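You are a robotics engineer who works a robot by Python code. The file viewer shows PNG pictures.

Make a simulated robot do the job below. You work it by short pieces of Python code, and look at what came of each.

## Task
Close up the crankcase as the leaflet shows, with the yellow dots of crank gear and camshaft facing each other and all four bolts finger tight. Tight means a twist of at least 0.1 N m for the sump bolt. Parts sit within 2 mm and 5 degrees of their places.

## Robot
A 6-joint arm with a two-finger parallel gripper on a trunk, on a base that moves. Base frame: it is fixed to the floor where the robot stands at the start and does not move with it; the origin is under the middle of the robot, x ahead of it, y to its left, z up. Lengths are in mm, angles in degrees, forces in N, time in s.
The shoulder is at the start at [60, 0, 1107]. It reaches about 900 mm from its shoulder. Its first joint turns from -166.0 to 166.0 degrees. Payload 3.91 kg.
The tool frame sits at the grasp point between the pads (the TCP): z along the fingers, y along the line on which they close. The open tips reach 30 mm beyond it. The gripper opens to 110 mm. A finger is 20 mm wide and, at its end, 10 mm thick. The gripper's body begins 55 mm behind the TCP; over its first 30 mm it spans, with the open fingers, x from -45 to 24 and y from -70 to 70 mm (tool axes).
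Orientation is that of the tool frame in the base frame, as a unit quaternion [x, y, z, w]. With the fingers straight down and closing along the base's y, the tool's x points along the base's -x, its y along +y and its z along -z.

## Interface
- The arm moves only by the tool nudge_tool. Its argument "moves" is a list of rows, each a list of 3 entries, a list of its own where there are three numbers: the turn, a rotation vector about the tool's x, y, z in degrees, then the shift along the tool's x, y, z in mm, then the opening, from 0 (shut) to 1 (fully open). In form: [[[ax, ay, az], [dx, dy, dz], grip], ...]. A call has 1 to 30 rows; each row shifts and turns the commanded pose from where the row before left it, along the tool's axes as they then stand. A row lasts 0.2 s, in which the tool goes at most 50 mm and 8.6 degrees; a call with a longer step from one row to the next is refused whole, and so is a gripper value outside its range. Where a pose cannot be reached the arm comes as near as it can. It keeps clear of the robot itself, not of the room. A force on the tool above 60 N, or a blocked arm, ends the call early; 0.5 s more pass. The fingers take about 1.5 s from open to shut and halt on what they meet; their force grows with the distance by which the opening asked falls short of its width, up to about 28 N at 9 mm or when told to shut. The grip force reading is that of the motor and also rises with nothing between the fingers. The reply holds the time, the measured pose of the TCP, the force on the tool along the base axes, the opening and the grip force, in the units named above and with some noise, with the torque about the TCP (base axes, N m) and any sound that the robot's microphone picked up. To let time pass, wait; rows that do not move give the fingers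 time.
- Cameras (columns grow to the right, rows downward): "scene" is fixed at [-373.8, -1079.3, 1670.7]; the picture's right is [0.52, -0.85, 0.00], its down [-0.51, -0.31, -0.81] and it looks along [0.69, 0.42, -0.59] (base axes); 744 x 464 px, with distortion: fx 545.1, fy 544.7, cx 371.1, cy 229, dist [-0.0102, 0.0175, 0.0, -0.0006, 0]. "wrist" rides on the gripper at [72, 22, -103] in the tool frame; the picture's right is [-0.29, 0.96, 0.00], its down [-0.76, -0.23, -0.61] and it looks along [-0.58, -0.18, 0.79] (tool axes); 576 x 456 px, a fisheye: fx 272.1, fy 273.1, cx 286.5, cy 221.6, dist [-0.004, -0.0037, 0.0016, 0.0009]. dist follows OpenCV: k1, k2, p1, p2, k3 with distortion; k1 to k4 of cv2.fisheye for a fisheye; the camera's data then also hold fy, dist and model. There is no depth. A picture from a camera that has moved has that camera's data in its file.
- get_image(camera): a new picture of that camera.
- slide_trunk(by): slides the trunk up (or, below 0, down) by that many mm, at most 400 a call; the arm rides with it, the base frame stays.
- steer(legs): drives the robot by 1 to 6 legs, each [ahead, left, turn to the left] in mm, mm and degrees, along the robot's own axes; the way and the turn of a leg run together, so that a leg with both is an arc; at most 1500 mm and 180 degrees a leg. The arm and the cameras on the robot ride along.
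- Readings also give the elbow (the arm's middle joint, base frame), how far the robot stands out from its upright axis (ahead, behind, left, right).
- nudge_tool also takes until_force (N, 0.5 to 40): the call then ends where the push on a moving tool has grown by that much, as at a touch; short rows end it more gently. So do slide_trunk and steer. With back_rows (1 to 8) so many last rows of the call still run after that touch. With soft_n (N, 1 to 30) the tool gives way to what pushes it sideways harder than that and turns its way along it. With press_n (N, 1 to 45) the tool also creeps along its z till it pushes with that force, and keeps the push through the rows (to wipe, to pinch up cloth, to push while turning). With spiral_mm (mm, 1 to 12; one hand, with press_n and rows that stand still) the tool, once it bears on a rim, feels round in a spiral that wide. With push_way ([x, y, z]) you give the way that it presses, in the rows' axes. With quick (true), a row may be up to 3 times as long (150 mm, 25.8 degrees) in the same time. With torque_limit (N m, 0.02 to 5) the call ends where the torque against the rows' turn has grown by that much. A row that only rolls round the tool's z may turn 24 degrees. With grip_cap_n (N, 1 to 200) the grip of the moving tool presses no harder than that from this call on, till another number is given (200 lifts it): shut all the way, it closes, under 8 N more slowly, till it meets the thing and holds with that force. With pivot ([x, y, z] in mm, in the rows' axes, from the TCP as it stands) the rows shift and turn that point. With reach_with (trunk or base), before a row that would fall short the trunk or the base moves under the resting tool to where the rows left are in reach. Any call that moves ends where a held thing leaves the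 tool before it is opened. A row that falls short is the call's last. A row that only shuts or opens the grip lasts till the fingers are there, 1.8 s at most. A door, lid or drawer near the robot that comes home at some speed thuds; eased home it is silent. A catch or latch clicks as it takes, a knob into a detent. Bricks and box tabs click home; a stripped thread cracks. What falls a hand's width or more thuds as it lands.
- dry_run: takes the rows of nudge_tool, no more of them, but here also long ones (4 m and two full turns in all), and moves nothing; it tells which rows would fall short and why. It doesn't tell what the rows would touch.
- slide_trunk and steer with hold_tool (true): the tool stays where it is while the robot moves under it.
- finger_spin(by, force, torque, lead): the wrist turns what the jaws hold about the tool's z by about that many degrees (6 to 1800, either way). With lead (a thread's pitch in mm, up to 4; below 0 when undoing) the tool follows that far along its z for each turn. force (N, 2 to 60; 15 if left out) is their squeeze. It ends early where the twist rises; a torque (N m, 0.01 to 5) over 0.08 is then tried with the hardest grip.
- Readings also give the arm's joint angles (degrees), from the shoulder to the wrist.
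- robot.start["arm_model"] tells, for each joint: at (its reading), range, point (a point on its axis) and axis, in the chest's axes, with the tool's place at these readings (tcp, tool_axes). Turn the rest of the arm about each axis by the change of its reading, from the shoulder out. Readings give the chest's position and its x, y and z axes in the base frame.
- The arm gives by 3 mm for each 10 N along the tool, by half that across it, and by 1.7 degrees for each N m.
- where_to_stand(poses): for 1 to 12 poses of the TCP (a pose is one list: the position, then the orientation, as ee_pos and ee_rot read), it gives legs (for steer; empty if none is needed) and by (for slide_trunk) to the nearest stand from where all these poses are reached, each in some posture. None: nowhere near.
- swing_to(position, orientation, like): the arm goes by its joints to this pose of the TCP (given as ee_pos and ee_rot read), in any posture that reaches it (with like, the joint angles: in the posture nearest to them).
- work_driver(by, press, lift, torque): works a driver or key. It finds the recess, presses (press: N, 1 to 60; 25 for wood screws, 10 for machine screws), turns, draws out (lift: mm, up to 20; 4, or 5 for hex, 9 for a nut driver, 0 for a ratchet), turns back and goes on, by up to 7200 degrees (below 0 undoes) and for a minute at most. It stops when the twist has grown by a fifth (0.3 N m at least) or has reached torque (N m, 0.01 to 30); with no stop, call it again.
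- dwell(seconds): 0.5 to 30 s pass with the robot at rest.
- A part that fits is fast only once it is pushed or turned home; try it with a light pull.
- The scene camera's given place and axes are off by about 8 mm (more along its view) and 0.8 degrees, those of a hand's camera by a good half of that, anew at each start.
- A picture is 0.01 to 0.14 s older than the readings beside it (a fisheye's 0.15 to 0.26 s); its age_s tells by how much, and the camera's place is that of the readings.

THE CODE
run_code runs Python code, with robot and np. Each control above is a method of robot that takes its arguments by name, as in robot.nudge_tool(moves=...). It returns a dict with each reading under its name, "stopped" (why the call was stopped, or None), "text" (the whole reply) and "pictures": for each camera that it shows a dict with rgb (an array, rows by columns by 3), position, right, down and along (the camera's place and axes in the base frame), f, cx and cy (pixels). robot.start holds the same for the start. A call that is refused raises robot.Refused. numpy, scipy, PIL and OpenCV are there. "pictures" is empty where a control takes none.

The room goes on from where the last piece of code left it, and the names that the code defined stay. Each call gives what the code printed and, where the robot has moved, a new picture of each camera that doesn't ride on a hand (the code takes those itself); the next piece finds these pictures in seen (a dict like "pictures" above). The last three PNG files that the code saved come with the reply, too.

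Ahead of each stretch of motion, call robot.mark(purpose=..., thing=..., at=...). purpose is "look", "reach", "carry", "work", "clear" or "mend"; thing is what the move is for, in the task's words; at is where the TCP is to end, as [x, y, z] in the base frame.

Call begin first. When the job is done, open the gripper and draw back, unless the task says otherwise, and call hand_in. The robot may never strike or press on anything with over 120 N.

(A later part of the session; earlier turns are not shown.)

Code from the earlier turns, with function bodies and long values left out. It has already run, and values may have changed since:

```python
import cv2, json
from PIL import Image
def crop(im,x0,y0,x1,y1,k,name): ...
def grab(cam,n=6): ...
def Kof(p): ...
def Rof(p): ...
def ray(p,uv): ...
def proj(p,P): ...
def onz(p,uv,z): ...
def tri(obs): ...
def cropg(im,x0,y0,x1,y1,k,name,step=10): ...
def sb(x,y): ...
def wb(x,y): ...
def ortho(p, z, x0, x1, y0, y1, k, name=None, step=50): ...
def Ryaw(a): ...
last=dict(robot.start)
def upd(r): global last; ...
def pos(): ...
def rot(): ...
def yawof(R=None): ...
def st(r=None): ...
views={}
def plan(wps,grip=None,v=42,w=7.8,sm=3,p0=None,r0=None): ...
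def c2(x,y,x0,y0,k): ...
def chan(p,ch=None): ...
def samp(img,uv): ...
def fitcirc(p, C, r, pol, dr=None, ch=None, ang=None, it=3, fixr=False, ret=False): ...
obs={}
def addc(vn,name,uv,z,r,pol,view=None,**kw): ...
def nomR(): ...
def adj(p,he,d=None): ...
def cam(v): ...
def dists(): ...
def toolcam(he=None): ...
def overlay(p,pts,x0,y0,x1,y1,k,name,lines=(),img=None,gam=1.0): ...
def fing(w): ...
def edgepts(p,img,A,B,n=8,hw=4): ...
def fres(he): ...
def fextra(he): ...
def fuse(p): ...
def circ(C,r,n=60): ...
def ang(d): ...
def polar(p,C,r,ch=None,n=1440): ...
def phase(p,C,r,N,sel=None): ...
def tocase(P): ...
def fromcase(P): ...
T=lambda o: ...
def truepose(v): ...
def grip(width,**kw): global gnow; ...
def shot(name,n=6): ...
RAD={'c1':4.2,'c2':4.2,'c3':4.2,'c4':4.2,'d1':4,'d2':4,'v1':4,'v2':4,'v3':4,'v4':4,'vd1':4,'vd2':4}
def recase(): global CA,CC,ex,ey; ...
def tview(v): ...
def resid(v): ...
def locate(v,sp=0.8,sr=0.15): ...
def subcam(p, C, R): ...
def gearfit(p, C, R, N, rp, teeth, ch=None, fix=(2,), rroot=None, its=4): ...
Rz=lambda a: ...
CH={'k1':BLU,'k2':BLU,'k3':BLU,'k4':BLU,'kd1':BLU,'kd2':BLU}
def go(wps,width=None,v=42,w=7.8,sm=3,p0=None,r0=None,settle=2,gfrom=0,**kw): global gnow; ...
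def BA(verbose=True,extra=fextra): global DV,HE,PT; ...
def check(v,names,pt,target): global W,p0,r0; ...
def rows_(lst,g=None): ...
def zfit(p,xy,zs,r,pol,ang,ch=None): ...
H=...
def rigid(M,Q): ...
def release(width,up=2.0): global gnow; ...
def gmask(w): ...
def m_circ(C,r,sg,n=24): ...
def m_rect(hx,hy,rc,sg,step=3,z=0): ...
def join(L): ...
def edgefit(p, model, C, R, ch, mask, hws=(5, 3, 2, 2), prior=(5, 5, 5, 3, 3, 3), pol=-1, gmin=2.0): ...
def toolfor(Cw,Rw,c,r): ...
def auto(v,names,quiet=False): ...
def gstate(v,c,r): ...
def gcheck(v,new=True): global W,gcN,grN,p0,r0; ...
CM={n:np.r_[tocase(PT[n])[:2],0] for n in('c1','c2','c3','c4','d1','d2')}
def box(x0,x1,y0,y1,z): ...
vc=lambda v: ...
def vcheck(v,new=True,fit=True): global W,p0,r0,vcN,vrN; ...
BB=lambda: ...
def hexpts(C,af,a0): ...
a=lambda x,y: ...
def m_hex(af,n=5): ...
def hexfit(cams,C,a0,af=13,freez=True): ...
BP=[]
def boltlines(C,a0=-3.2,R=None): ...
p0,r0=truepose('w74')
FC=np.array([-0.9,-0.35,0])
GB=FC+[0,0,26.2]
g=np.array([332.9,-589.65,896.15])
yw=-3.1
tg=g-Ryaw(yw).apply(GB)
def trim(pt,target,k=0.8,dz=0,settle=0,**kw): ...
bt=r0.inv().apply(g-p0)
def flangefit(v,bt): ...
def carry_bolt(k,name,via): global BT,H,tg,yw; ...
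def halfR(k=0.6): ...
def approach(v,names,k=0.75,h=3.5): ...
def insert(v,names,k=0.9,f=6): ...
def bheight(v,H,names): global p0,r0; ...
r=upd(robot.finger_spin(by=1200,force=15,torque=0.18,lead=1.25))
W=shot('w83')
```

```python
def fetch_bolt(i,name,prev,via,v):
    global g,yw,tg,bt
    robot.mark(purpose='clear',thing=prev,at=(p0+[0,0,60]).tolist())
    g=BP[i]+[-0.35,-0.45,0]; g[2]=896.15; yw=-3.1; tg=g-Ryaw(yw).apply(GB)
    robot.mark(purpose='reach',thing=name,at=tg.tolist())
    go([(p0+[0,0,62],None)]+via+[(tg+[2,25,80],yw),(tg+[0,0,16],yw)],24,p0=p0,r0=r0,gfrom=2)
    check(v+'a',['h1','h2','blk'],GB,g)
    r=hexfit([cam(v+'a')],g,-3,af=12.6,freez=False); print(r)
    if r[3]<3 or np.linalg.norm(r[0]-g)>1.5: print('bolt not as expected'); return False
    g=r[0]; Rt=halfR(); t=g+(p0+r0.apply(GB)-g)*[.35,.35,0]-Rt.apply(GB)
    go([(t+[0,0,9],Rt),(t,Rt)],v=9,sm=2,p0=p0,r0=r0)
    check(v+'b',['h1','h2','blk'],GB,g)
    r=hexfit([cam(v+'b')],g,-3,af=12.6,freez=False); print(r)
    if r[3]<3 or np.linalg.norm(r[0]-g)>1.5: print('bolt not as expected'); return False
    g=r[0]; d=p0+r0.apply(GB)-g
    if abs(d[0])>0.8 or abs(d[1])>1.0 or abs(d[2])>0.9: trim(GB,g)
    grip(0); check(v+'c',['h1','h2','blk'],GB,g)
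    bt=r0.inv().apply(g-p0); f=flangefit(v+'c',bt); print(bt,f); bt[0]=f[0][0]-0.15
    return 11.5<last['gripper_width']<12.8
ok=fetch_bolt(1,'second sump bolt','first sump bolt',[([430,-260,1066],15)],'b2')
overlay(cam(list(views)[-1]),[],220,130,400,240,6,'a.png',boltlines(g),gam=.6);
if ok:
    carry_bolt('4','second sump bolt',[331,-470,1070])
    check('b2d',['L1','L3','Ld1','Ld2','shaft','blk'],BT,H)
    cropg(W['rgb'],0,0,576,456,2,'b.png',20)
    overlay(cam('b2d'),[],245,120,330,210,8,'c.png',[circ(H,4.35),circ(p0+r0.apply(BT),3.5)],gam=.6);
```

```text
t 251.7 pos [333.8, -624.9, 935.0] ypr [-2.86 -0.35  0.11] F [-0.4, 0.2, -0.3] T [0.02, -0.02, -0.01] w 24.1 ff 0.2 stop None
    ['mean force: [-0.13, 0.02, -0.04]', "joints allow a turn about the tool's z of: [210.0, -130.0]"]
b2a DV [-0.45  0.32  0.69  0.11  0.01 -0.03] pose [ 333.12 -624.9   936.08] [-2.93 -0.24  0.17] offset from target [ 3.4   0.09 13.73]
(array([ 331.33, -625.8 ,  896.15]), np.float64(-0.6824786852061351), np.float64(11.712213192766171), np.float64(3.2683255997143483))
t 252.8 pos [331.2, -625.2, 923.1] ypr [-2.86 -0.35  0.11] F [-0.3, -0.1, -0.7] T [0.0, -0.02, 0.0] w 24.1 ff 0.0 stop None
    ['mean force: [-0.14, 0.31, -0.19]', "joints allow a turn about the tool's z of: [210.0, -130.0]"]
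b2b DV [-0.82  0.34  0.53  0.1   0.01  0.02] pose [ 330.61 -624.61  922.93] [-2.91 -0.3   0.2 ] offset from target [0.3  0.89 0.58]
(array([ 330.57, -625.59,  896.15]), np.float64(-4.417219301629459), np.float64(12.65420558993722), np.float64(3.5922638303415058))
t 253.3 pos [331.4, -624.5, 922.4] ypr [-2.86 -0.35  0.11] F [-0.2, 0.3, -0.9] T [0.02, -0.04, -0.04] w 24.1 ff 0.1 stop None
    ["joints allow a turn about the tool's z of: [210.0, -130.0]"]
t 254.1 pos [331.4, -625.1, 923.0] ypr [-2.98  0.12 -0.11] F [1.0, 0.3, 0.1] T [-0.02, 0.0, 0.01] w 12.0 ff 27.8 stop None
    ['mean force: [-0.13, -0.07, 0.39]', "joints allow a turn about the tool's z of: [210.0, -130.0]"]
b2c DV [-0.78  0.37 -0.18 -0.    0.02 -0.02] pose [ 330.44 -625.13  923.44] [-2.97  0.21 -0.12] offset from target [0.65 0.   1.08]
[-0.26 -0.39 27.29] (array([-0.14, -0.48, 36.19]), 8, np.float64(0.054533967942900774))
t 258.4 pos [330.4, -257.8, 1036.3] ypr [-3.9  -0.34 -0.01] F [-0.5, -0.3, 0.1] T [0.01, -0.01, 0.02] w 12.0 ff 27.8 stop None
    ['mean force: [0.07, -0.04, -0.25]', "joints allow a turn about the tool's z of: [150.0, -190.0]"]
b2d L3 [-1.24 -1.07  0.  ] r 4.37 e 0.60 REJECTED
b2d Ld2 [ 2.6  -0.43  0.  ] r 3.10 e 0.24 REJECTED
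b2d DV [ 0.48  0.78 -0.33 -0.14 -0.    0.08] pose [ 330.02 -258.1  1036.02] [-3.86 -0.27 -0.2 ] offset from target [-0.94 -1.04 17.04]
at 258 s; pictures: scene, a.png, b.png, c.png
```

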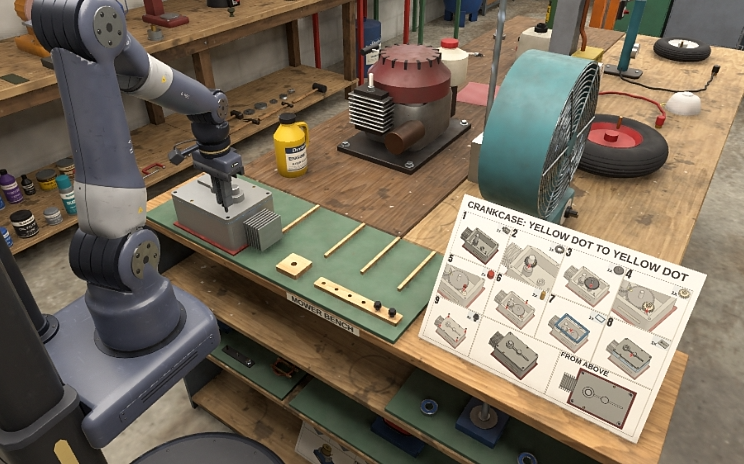

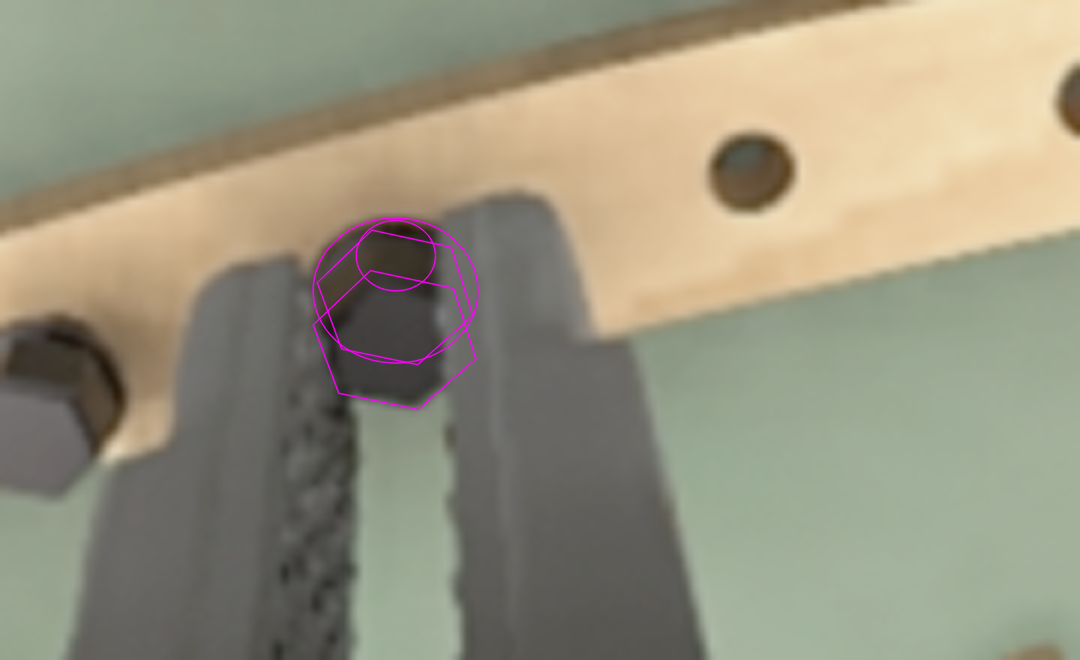

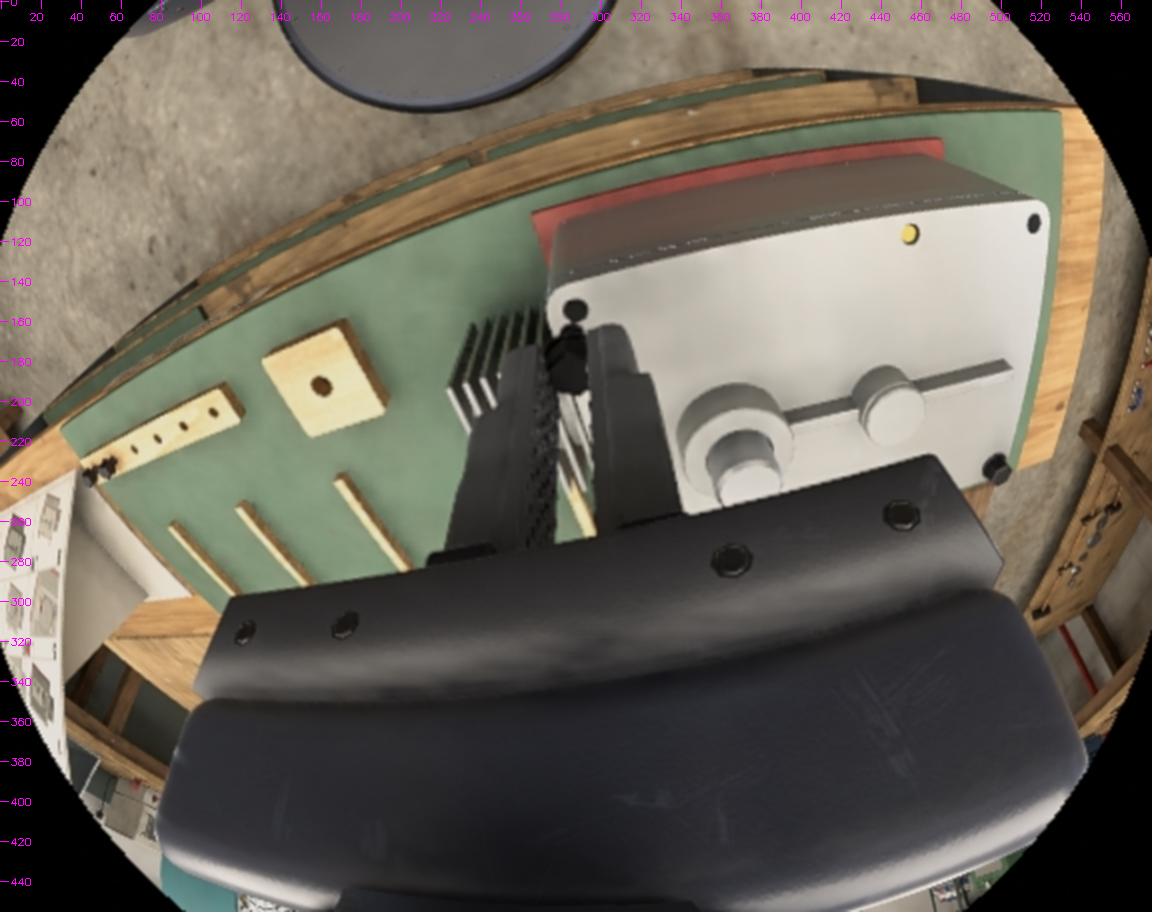

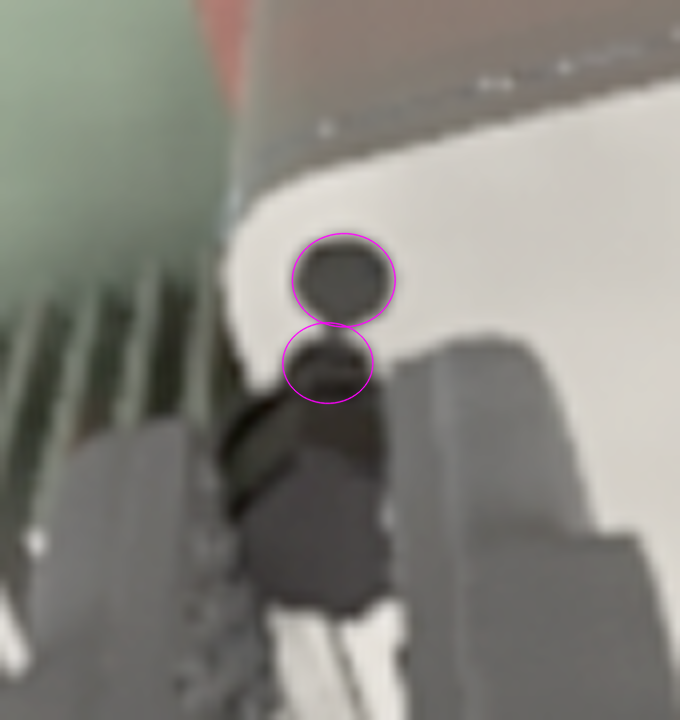

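```python
NM=['L1','Ld1','blk']
obs.pop(('b2d','shaft'),None); auto('b2d',NM+['L4']); p0,r0=truepose('b2d'); print(p0+r0.apply(BT)-H)
BT[2]=bt[2]+25
approach('b2e',NM); insert('b2f',NM)
bheight('b2f',H,NM)
A=overlay(cam('b2e'),[],245,130,330,220,7,None,[circ(H,4.35)],gam=.6);B=overlay(cam('b2f'),[],245,130,330,220,7,None,[circ(H,4.35)],gam=.6)
Image.fromarray(np.hstack([A,B])).save('a.png')
```

```text
b2d L1 [0.04 0.09 0.  ] r 4.21 e 0.09 
b2d Ld1 [-0.03 -0.04  0.  ] r 4.11 e 0.16 
b2d blk [-0.02  0.03  0.  ] r 6.81 e 0.17 
b2d L4 [ 0.   -0.02  0.  ] r 4.26 e 0.10 
[-0.98 -0.97 16.89]
t 259.6 pos [330.6, -258.6, 1021.7] ypr [-3.9  -0.01  0.34] F [0.4, -0.5, 0.2] T [-0.01, -0.01, -0.02] w 12.0 ff 28.3 stop None
    ['mean force: [0.52, 0.01, -0.32]', "joints allow a turn about the tool's z of: [150.0, -190.0]"]
b2e DV [ 0.5   0.72 -1.03 -0.13 -0.03  0.05] pose [ 330.53 -258.27 1020.35] [-3.92 -0.03  0.2 ] offset from target [-0.65 -0.84  2.97]
t 261.9 pos [332.2, -256.6, 1008.3] ypr [-3.9   0.11  0.12] F [-0.4, -1.6, 2.5] T [-0.1, 0.01, -0.01] w 12.0 ff 27.3 stop stopped in row 9: the force on the tool changed by as much as was asked; the commanded pose now lies on the row's line, as far along as the tool got
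    ["joints allow a turn about the tool's z of: [150.0, -190.0]", "stopped in row 9: the force on the tool changed by as much as was asked; the commanded pose now lies on the row's line, as far along as the tool got"]
b2f DV [-0.16  0.18 -0.32 -0.12 -0.    0.04] pose [ 331.24 -256.38 1008.63] [-3.91  0.11  0.02] offset from target [-0.06  0.88 -8.75]
b2f pose [ 331.24 -256.38 1008.63] [-3.91  0.11  0.02] axis off [0.58 0.83] flange over cover 6.11 side miss [0.32 0.85] e 0.57 tips over cover 11.14
at 262 s; pictures: scene, a.png
```

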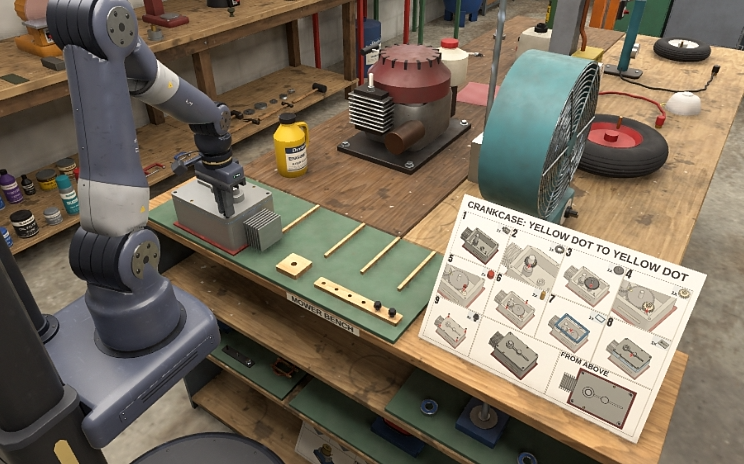

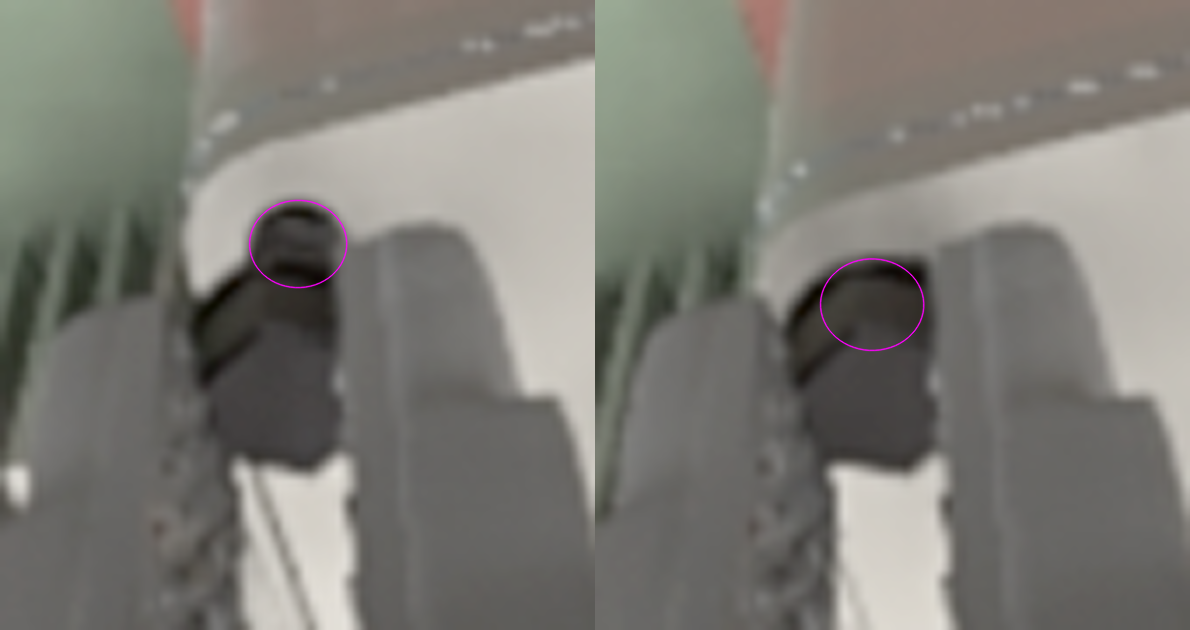

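```python
st()
print(p0, H, BT, bt)
```

```text
t 261.9 pos [332.2, -256.6, 1008.3] ypr [-3.9   0.11  0.12] F [-0.4, -1.6, 2.5] T [-0.1, 0.01, -0.01] w 12.0 ff 27.3 stop stopped in row 9: the force on the tool changed by as much as was asked; the commanded pose now lies on the row's line, as far along as the tool got
    ["joints allow a turn about the tool's z of: [150.0, -190.0]", "stopped in row 9: the force on the tool changed by as much as was asked; the commanded pose now lies on the row's line, as far along as the tool got"]
[ 331.24 -256.38 1008.63] [ 331.48 -257.61  965.09] [-0.29 -0.35 52.29] [-0.29 -0.39 27.29]
at 262 s; pictures: none, as the robot has not moved
```

```python
from PIL import Image
NM=['L1','Ld1','blk']
check('b2g',NM,BT,H)
bheight('b2g',H,NM)
Image.fromarray(W['rgb']).resize((1152,912),Image.BICUBIC).save('w.png')
```

```text
b2g DV [-0.15  0.18 -0.32 -0.12 -0.    0.04] pose [ 331.24 -256.38 1008.63] [-3.91  0.11  0.02] offset from target [-0.06  0.88 -8.75]
b2g pose [ 331.24 -256.38 1008.63] [-3.91  0.11  0.02] axis off [0.58 0.83] flange over cover 6.12 side miss [0.32 0.85] e 0.57 tips over cover 11.14
at 262 s; pictures: w.png
```

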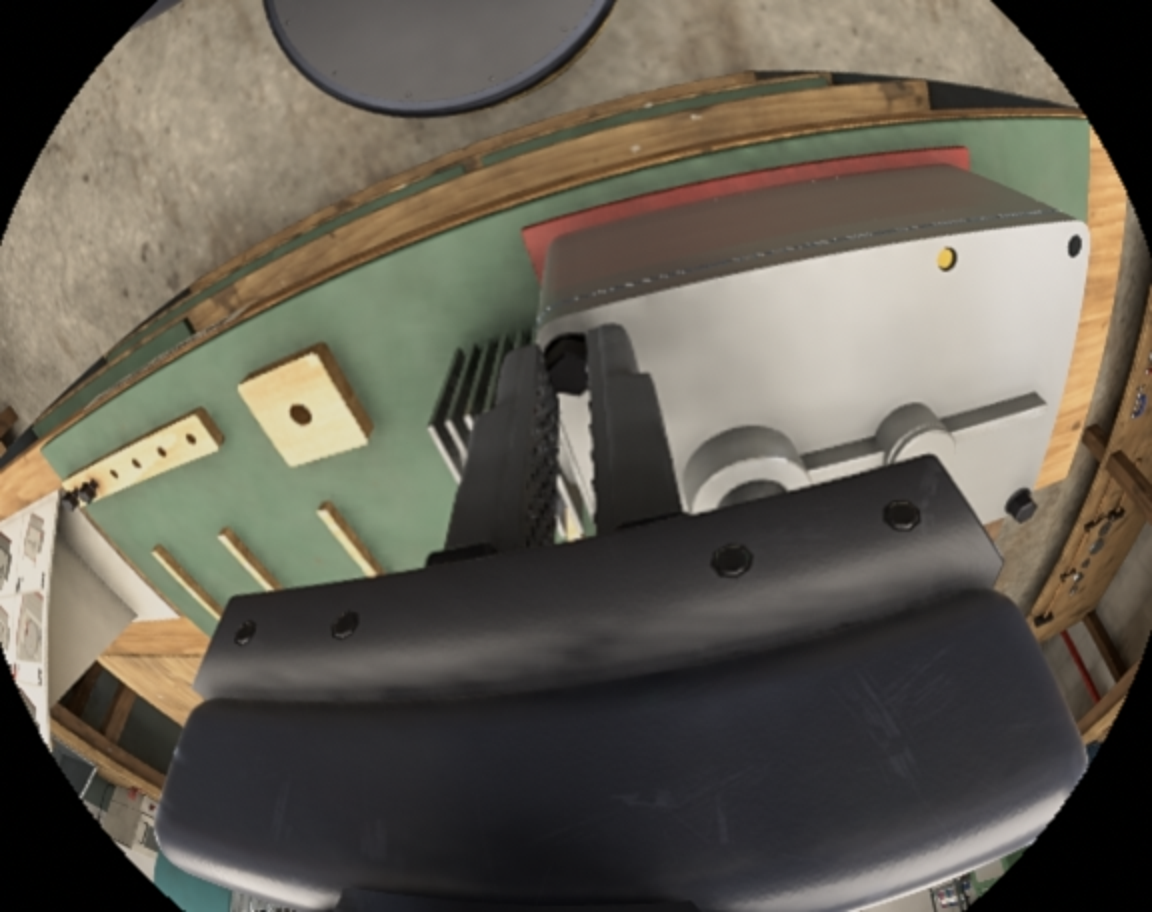

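```python
robot.mark(purpose='carry',thing='second bolt',at=(p0+[0,-0.9,-2]).tolist())
go([(p0+[0,-0.9,0.2],None),(p0+[0,-0.9,-6],None)],v=1,sm=1,p0=p0,r0=r0,until_force=6)
check('b2h',NM,BT,H)
bheight('b2h',H,NM)
cropg(W['rgb'],250,140,330,220,10,'w.png')
```

```text
t 264.1 pos [331.2, -258.6, 1005.8] ypr [-4.01  0.11  0.23] F [-1.1, -1.0, 1.9] T [-0.01, 0.04, -0.02] w 12.0 ff 28.0 stop stopped in row 8: the force on the tool changed by as much as was asked; the commanded pose now lies on the row's line, as far along as the tool got
    ["joints allow a turn about the tool's z of: [150.0, -190.0]", "stopped in row 8: the force on the tool changed by as much as was asked; the commanded pose now lies on the row's line, as far along as the tool got"]
b2h DV [-0.15  0.27 -0.41 -0.11 -0.    0.06] pose [ 330.75 -257.74 1006.22] [-3.93  0.14  0.14] offset from target [ -0.59  -0.37 -11.16]
b2h pose [ 330.75 -257.74 1006.22] [-3.93  0.14  0.14] axis off [ 0.07 -0.47] flange over cover 5.06 side miss [-0.19 -0.51] e 0.61 tips over cover 8.73
at 264 s; pictures: scene, w.png
```

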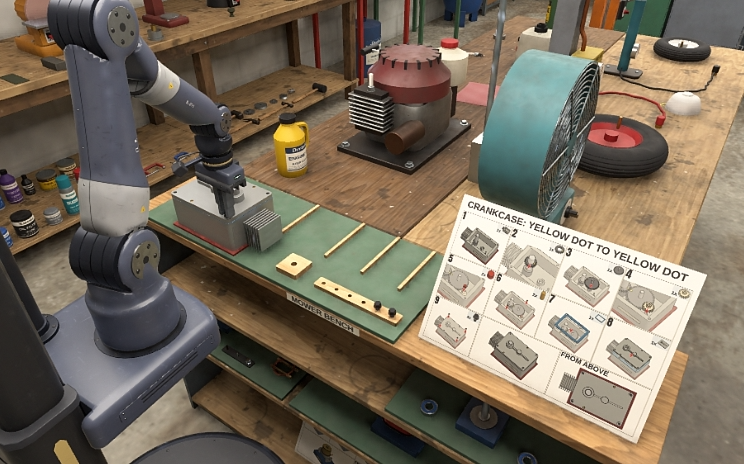

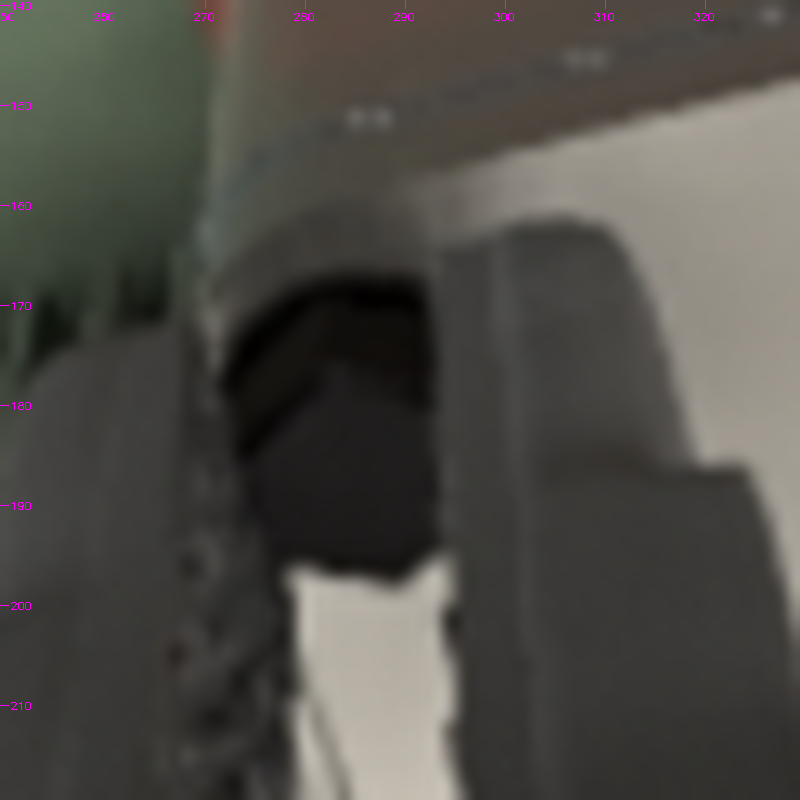

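```python
robot.mark(purpose='work',thing='second bolt',at=(p0+[0,0,-5]).tolist())
r=upd(robot.finger_spin(by=1800,force=15,torque=0.18,lead=1.5)); st(); gnow=last['gripper_width']/110
W=shot('b2i'); bheight('b2i',H,['L1','Ld1','blk','shaft'])
Image.fromarray(W['rgb']).resize((1152,912),Image.BICUBIC).save('w.png')
```

```text
t 325.0 pos [330.6, -258.5, 1001.9] ypr [-18.3    0.04  -0.23] F [0.5, -0.5, -0.5] T [0.01, 0.0, -0.01] w 20.9 ff 0.1 stop the twist at the wrist rose to the torque asked for
    ['mean force: [0.14, 0.28, 0.23]', 'fingers rolled: 1450.0', 'strokes: 11', 'stopped: the twist at the wrist rose to the torque asked for']
b2i shaft [ 0.37 -0.54  0.  ] r 11.53 e 0.71 REJECTED
b2i pose [ 331.27 -256.77 1000.5 ] [-18.26   0.08  -0.33] axis off [0.5  0.05] flange over cover 0.50 side miss [-0.18 -0.24] e 0.05 tips over cover 3.01
at 325 s; pictures: scene, w.png
```

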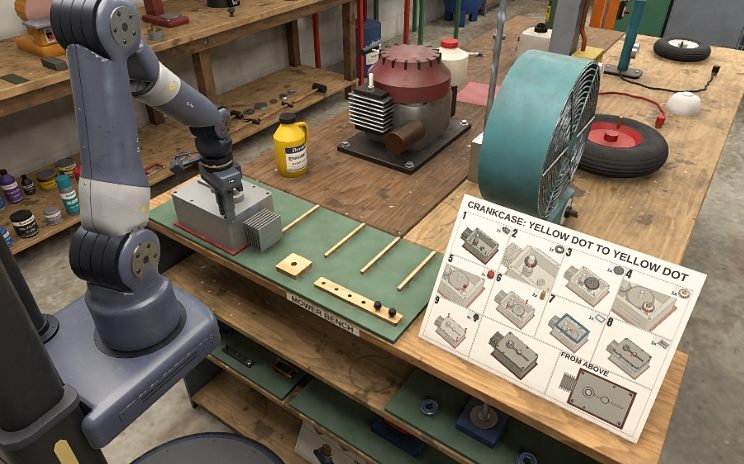

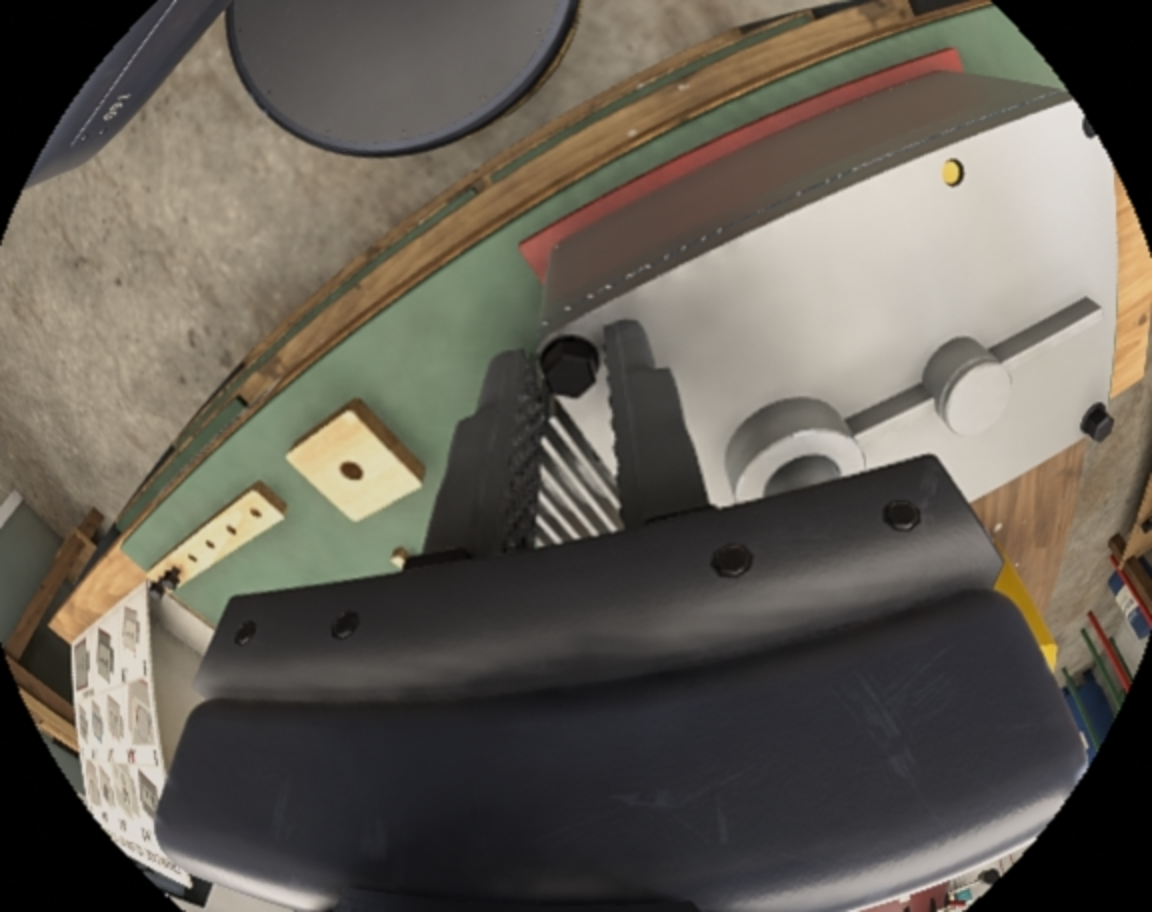

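```python
ok=fetch_bolt(2,'third bolt','second bolt',[([331,-450,1060],None)],'b3'); print(ok)
Image.fromarray(W['rgb']).resize((1152,912),Image.BICUBIC).save('w.png')
```

```text
t 329.3 pos [328.6, -659.7, 939.0] ypr [-3.09 -0.23  0.11] F [0.5, -0.2, 0.0] T [-0.01, -0.01, 0.02] w 23.9 ff 0.2 stop None
    ['mean force: [-0.04, -0.08, 0.02]', "joints allow a turn about the tool's z of: [210.0, -130.0]"]
b3a DV [-1.06  0.02  0.45  0.13  0.03  0.01] pose [ 328.17 -659.21  938.81] [-3.07 -0.13  0.29] offset from target [ 0.48  1.5  16.46]
(array([ 328.65, -661.41,  896.15]), np.float64(-3.483468071183462), np.float64(12.429618876952688), np.float64(3.627903673767609))
t 330.4 pos [326.7, -661.4, 922.6] ypr [-3.09 -0.23  0.11] F [-0.2, 0.4, -0.3] T [0.0, -0.02, -0.06] w 23.9 ff 0.1 stop None
    ['mean force: [0.2, -0.49, -0.34]', "joints allow a turn about the tool's z of: [210.0, -130.0]"]
b3b DV [-0.3   0.49  0.09  0.02  0.01 -0.05] pose [ 326.15 -661.1   922.72] [-3.13 -0.21  0.17] offset from target [-1.53 -0.01  0.38]
(array([ 328.59, -662.33,  896.15]), np.float64(-2.3292315590494646), np.float64(12.612947148792902), np.float64(3.7072113912502513))
t 330.9 pos [328.4, -661.0, 921.2] ypr [-3.09 -0.23  0.11] F [-0.4, -0.2, -0.8] T [0.01, -0.02, -0.02] w 23.9 ff 0.1 stop None
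    ["joints allow a turn about the tool's z of: [210.0, -130.0]"]
t 331.5 pos [329.1, -661.6, 921.1] ypr [-3.09 -0.12  0.23] F [0.2, 0.9, 2.8] T [0.04, 0.01, -0.01] w 12.0 ff 28.4 stop None
    ['mean force: [0.18, 0.02, 0.51]', "joints allow a turn about the tool's z of: [210.0, -130.0]"]
b3c DV [-0.77 -0.03 -0.37 -0.01  0.02 -0.03] pose [ 327.53 -661.77  921.21] [-3.12 -0.03  0.24] offset from target [-0.17  0.27 -1.14]
[-1.08 -0.6  25.06] (array([-1.18, -0.54, 33.96]), 8, np.float64(0.08438703630949282))
True
at 332 s; pictures: scene, w.png
```

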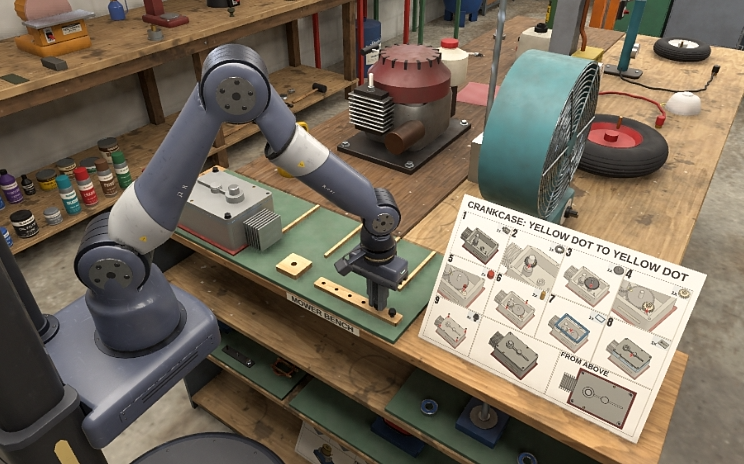

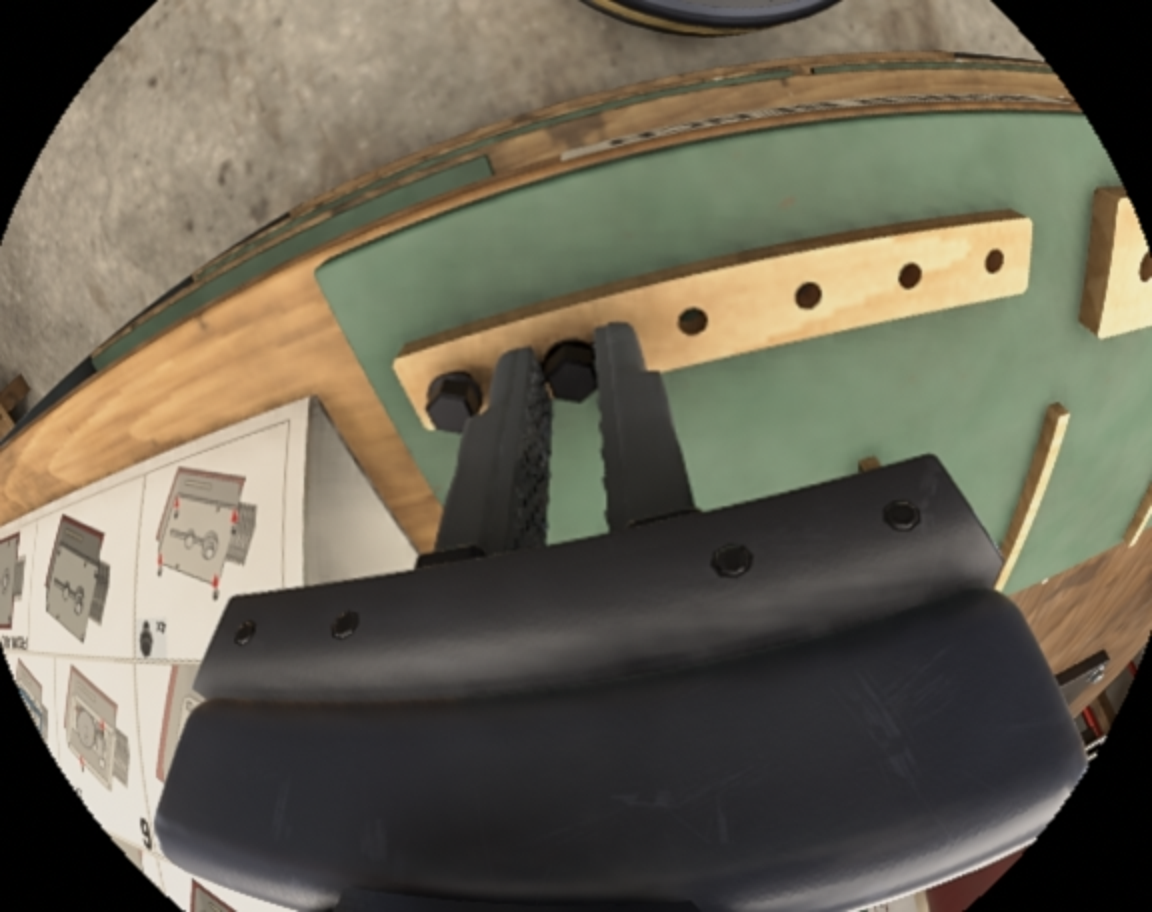

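```python
g4=BP[3]+[-0.35,-1.2,0]; g4[2]=896.15
print(BP[3], hexfit([cam('b3a')],g4,-3,af=12.6,freez=False), hexfit([cam('b3c')],g4,-3,af=12.6,freez=False))
carry_bolt('1','third bolt',[333,-450,1070]); BT[2]=bt[2]+25
NM=['L1','Ld1','shaft','blk']
check('b3d',NM,BT,H)
Image.fromarray(W['rgb']).resize((1152,912),Image.BICUBIC).save('w.png')
```

```text
[ 327.06 -696.45  896.24] (array([ 327.25, -697.67,  896.15]), np.float64(-1.1775273739573817), np.float64(11.548411495654577), np.float64(3.311267907294125)) (array([ 326.39, -697.99,  896.15]), np.float64(-4.936972709402564), np.float64(12.842571356199029), np.float64(3.222339002752915))
t 336.8 pos [344.9, -66.5, 1032.0] ypr [-4.01  0.13 -0.34] F [0.2, 0.1, -0.3] T [0.02, -0.01, 0.01] w 11.9 ff 27.8 stop None
    ['mean force: [0.14, 0.17, -0.1]', "joints allow a turn about the tool's z of: [130.0, -210.0]"]
b3d shaft [-1.11  2.06  0.  ] r 12.33 e 0.57 REJECTED
b3d DV [ 0.3   0.24  0.52 -0.07  0.05  0.06] pose [ 344.57  -67.16 1032.55] [-4.05  0.18 -0.36] offset from target [ 0.26  0.5  17.39]
at 337 s; pictures: scene, w.png
```

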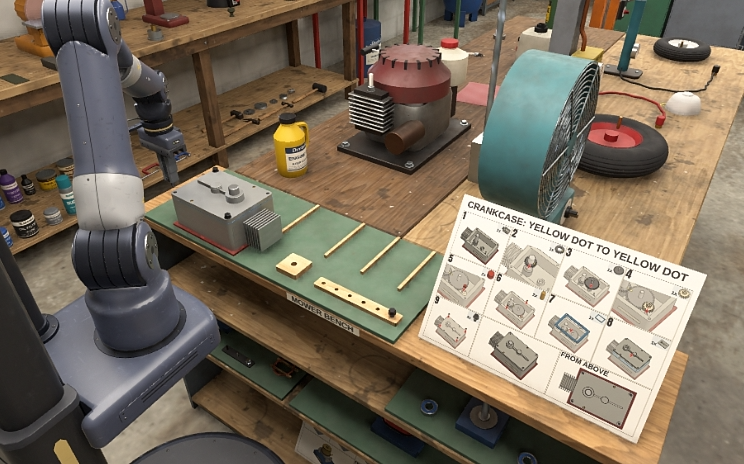

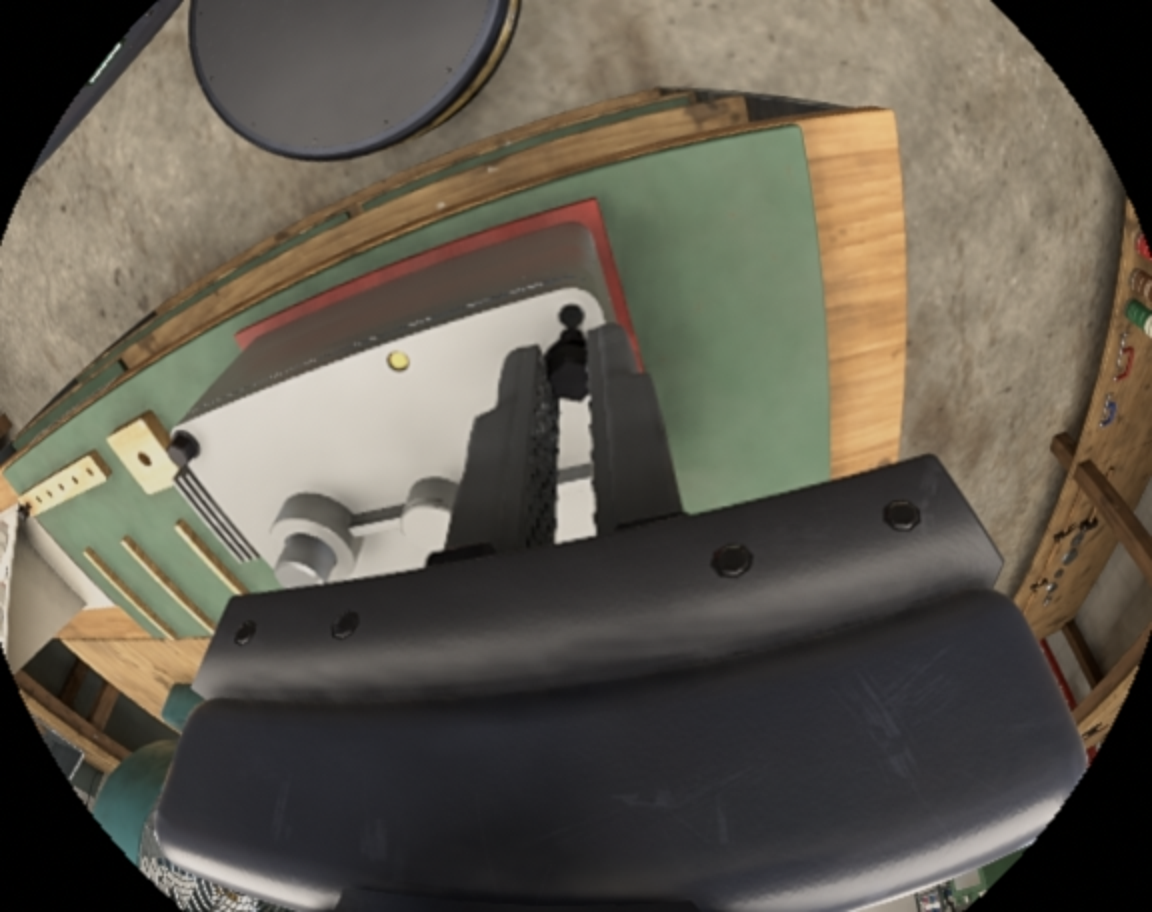

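```python
NM=['Ld1','blk','shaft']
approach('b3e',NM,k=0.6)
off=p0+r0.apply(BT)-H
cropg(W['rgb'],250,130,330,210,10,'w0.png')
if np.linalg.norm(off[:2])<1.6:
    insert('b3f',NM,k=0.8); bheight('b3f',H,NM)
    cropg(W['rgb'],250,130,330,210,10,'w.png')
```

```text
t 338.1 pos [343.5, -67.8, 1017.9] ypr [-4.01 -0.23 -0.12] F [0.2, -0.3, -0.2] T [0.0, 0.01, 0.03] w 11.9 ff 27.7 stop None
    ['mean force: [-0.15, 0.55, 0.12]', "joints allow a turn about the tool's z of: [130.0, -210.0]"]
b3e shaft [ 0.09 -0.11  0.  ] r 11.56 e 0.61 REJECTED
b3e DV [-0.21 -0.01  0.   -0.02  0.01 -0.03] pose [ 343.36  -68.24 1017.69] [-4.11 -0.19 -0.14] offset from target [-0.62 -0.39  2.55]
t 340.4 pos [344.9, -68.1, 1004.2] ypr [-4.01 -0.23 -0.01] F [-0.1, 0.6, -0.9] T [0.07, -0.03, 0.0] w 11.9 ff 28.0 stop stopped in row 9: the force on the tool changed by as much as was asked; the commanded pose now lies on the row's line, as far along as the tool got
    ["joints allow a turn about the tool's z of: [130.0, -210.0]", "stopped in row 9: the force on the tool changed by as much as was asked; the commanded pose now lies on the row's line, as far along as the tool got"]
b3f shaft [ 2.5 -0.8  0. ] r 12.43 e 0.69 REJECTED
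b3f DV [ 0.04 -0.11  0.44 -0.12  0.01 -0.03] pose [ 344.41  -68.36 1004.38] [-4.1  -0.22 -0.12] offset from target [  0.46  -0.5  -10.76]
b3f shaft [ 2.43 -0.89  0.  ] r 12.37 e 0.64 REJECTED
b3f pose [ 344.41  -68.36 1004.38] [-4.1  -0.22 -0.12] axis off [-0.05 -0.42] flange over cover 4.86 side miss [-0.19 -0.49] e 0.57 tips over cover 6.89
at 340 s; pictures: scene, w0.png, w.png
```

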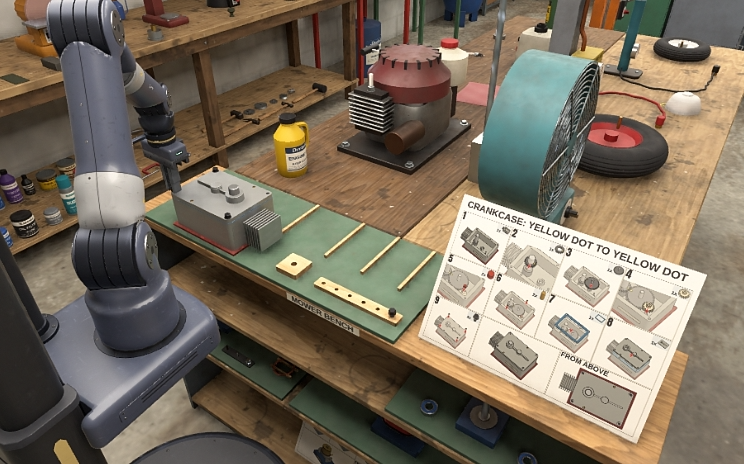

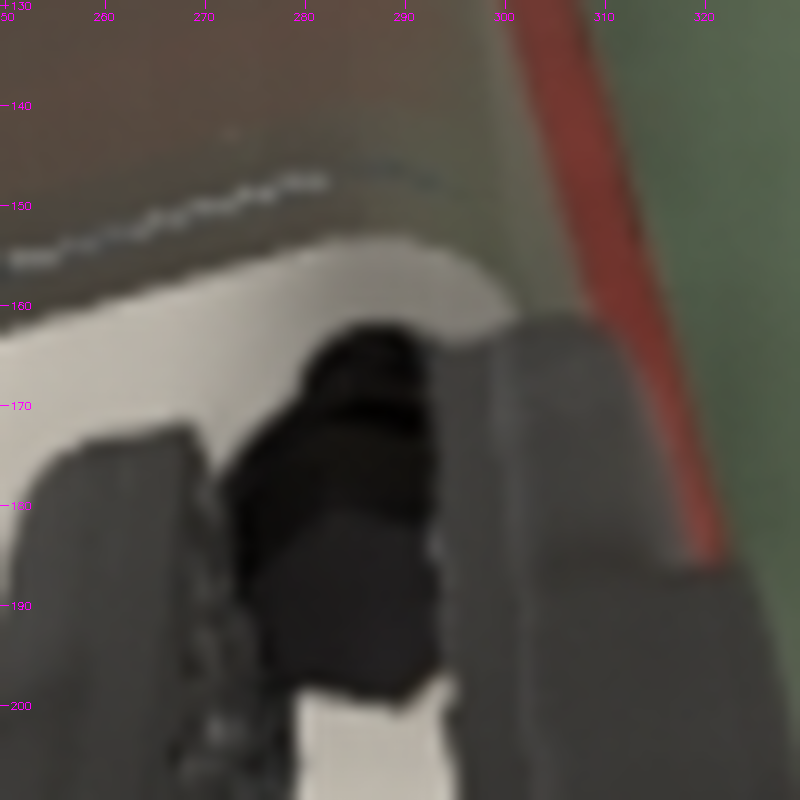

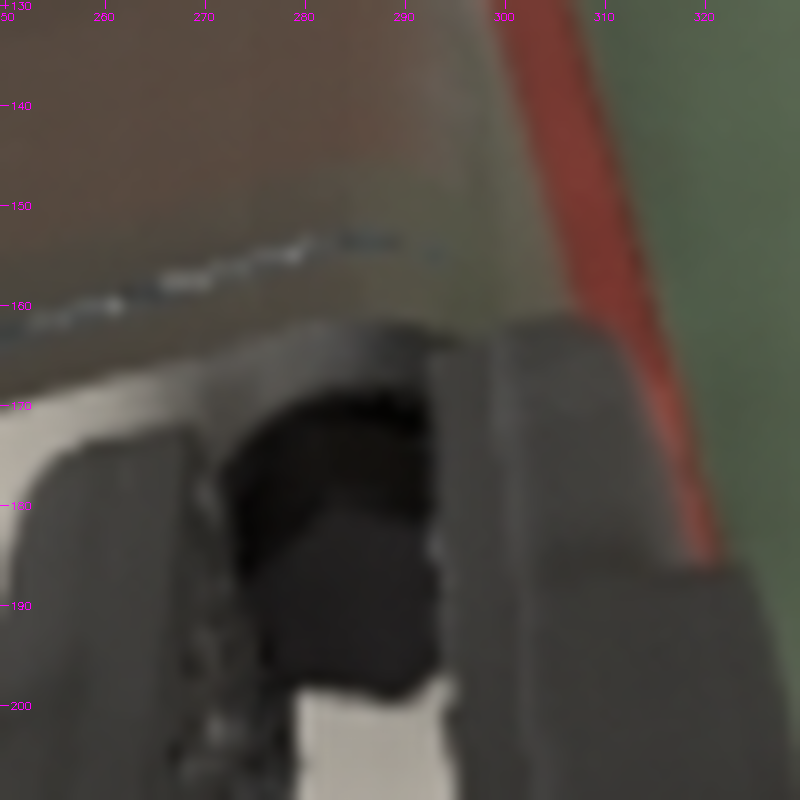

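```python
robot.mark(purpose='work',thing='third bolt',at=(p0+[0,0,-4.5]).tolist())
r=upd(robot.finger_spin(by=1800,force=15,torque=0.18,lead=1.1)); st(); gnow=last['gripper_width']/110
W=shot('b3i'); bheight('b3i',H,['Ld1','blk','h1'])
Image.fromarray(W['rgb']).resize((1152,912),Image.BICUBIC).save('w.png')
```

```text
t 401.2 pos [345.8, -68.0, 1001.0] ypr [-20.04   0.01  -0.7 ] F [-1.0, 0.5, -0.2] T [0.01, 0.0, 0.02] w 20.8 ff 0.0 stop the twist at the wrist rose to the torque asked for
    ['mean force: [0.35, 0.38, -0.35]', 'fingers rolled: 1455.0', 'strokes: 11', 'stopped: the twist at the wrist rose to the torque asked for']
b3i blk [-0.8  0.7  0. ] r 5.93 e 0.14 REJECTED
b3i pose [ 344.65  -67.51 1000.98] [-20.     0.01  -0.72] axis off [-0.08 -0.11] flange over cover 0.65 side miss [-0.09 -0.11] e 0.24 tips over cover 3.49
at 401 s; pictures: scene, w.png
```

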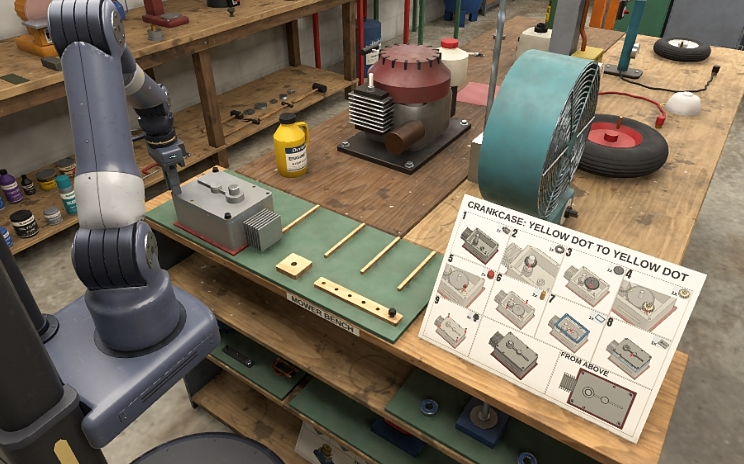

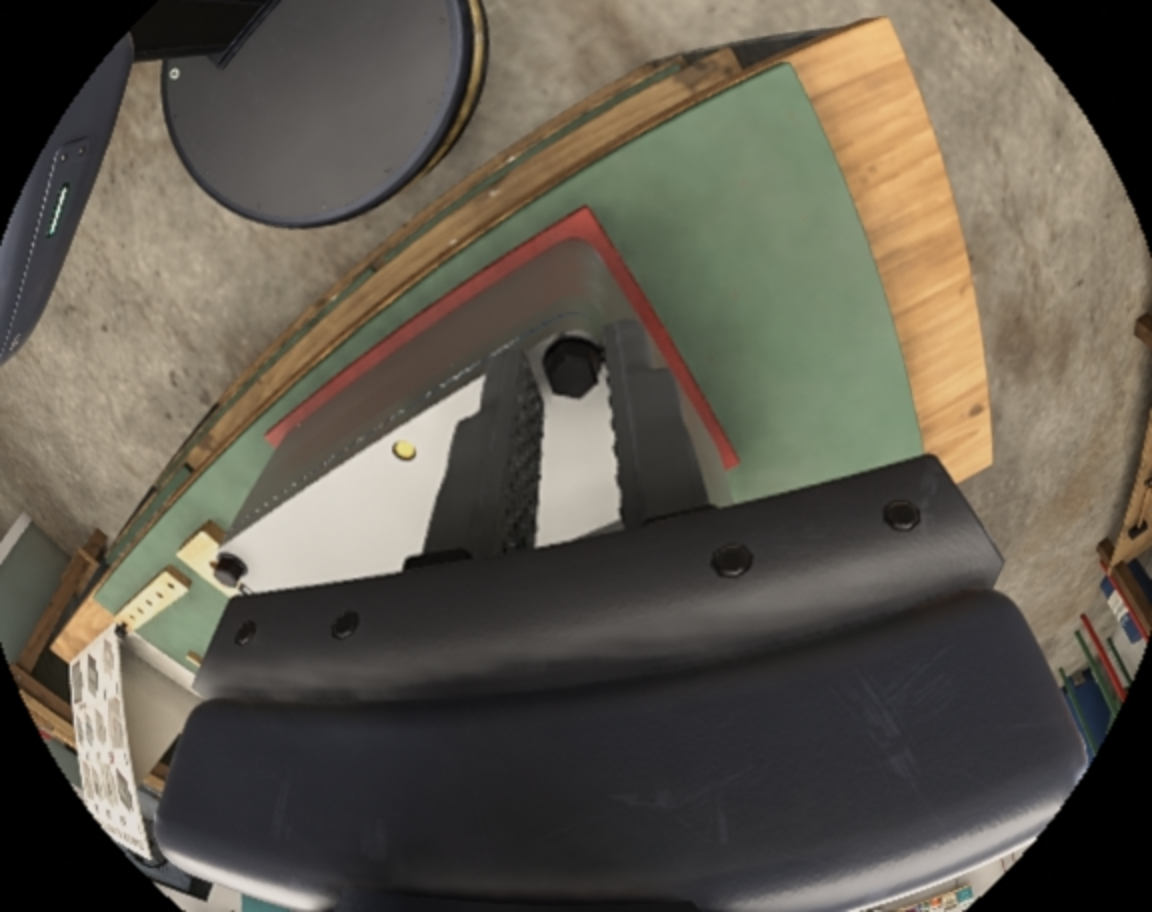

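```python
print([k for k in views.keys()][:12])
E=np.linspace([319,-759,863],[469,-775,1114],26)
ims=[]
for v in ['b3c','b3a','b2g','b2i']:
    p=cam(v); im=cv2.resize(p['rgb'],None,fx=3,fy=3,interpolation=cv2.INTER_CUBIC).copy()
    for X in E:
        u=proj(p,X); cv2.circle(im,(int((u[0]+.5)*3),int((u[1]+.5)*3)),2,(255,0,0),-1)
    ims.append(im[500:1300,0:700])
Image.fromarray(np.vstack([np.hstack(ims[:2]),np.hstack(ims[2:])])).save('w.png')
```

```text
['w0', 'w1', 'w2', 'w3', 'w4', 'w4b', 'w5', 'w6', 'w7', 'w8', 'w9', 'w10']
at 401 s; pictures: w.png
```

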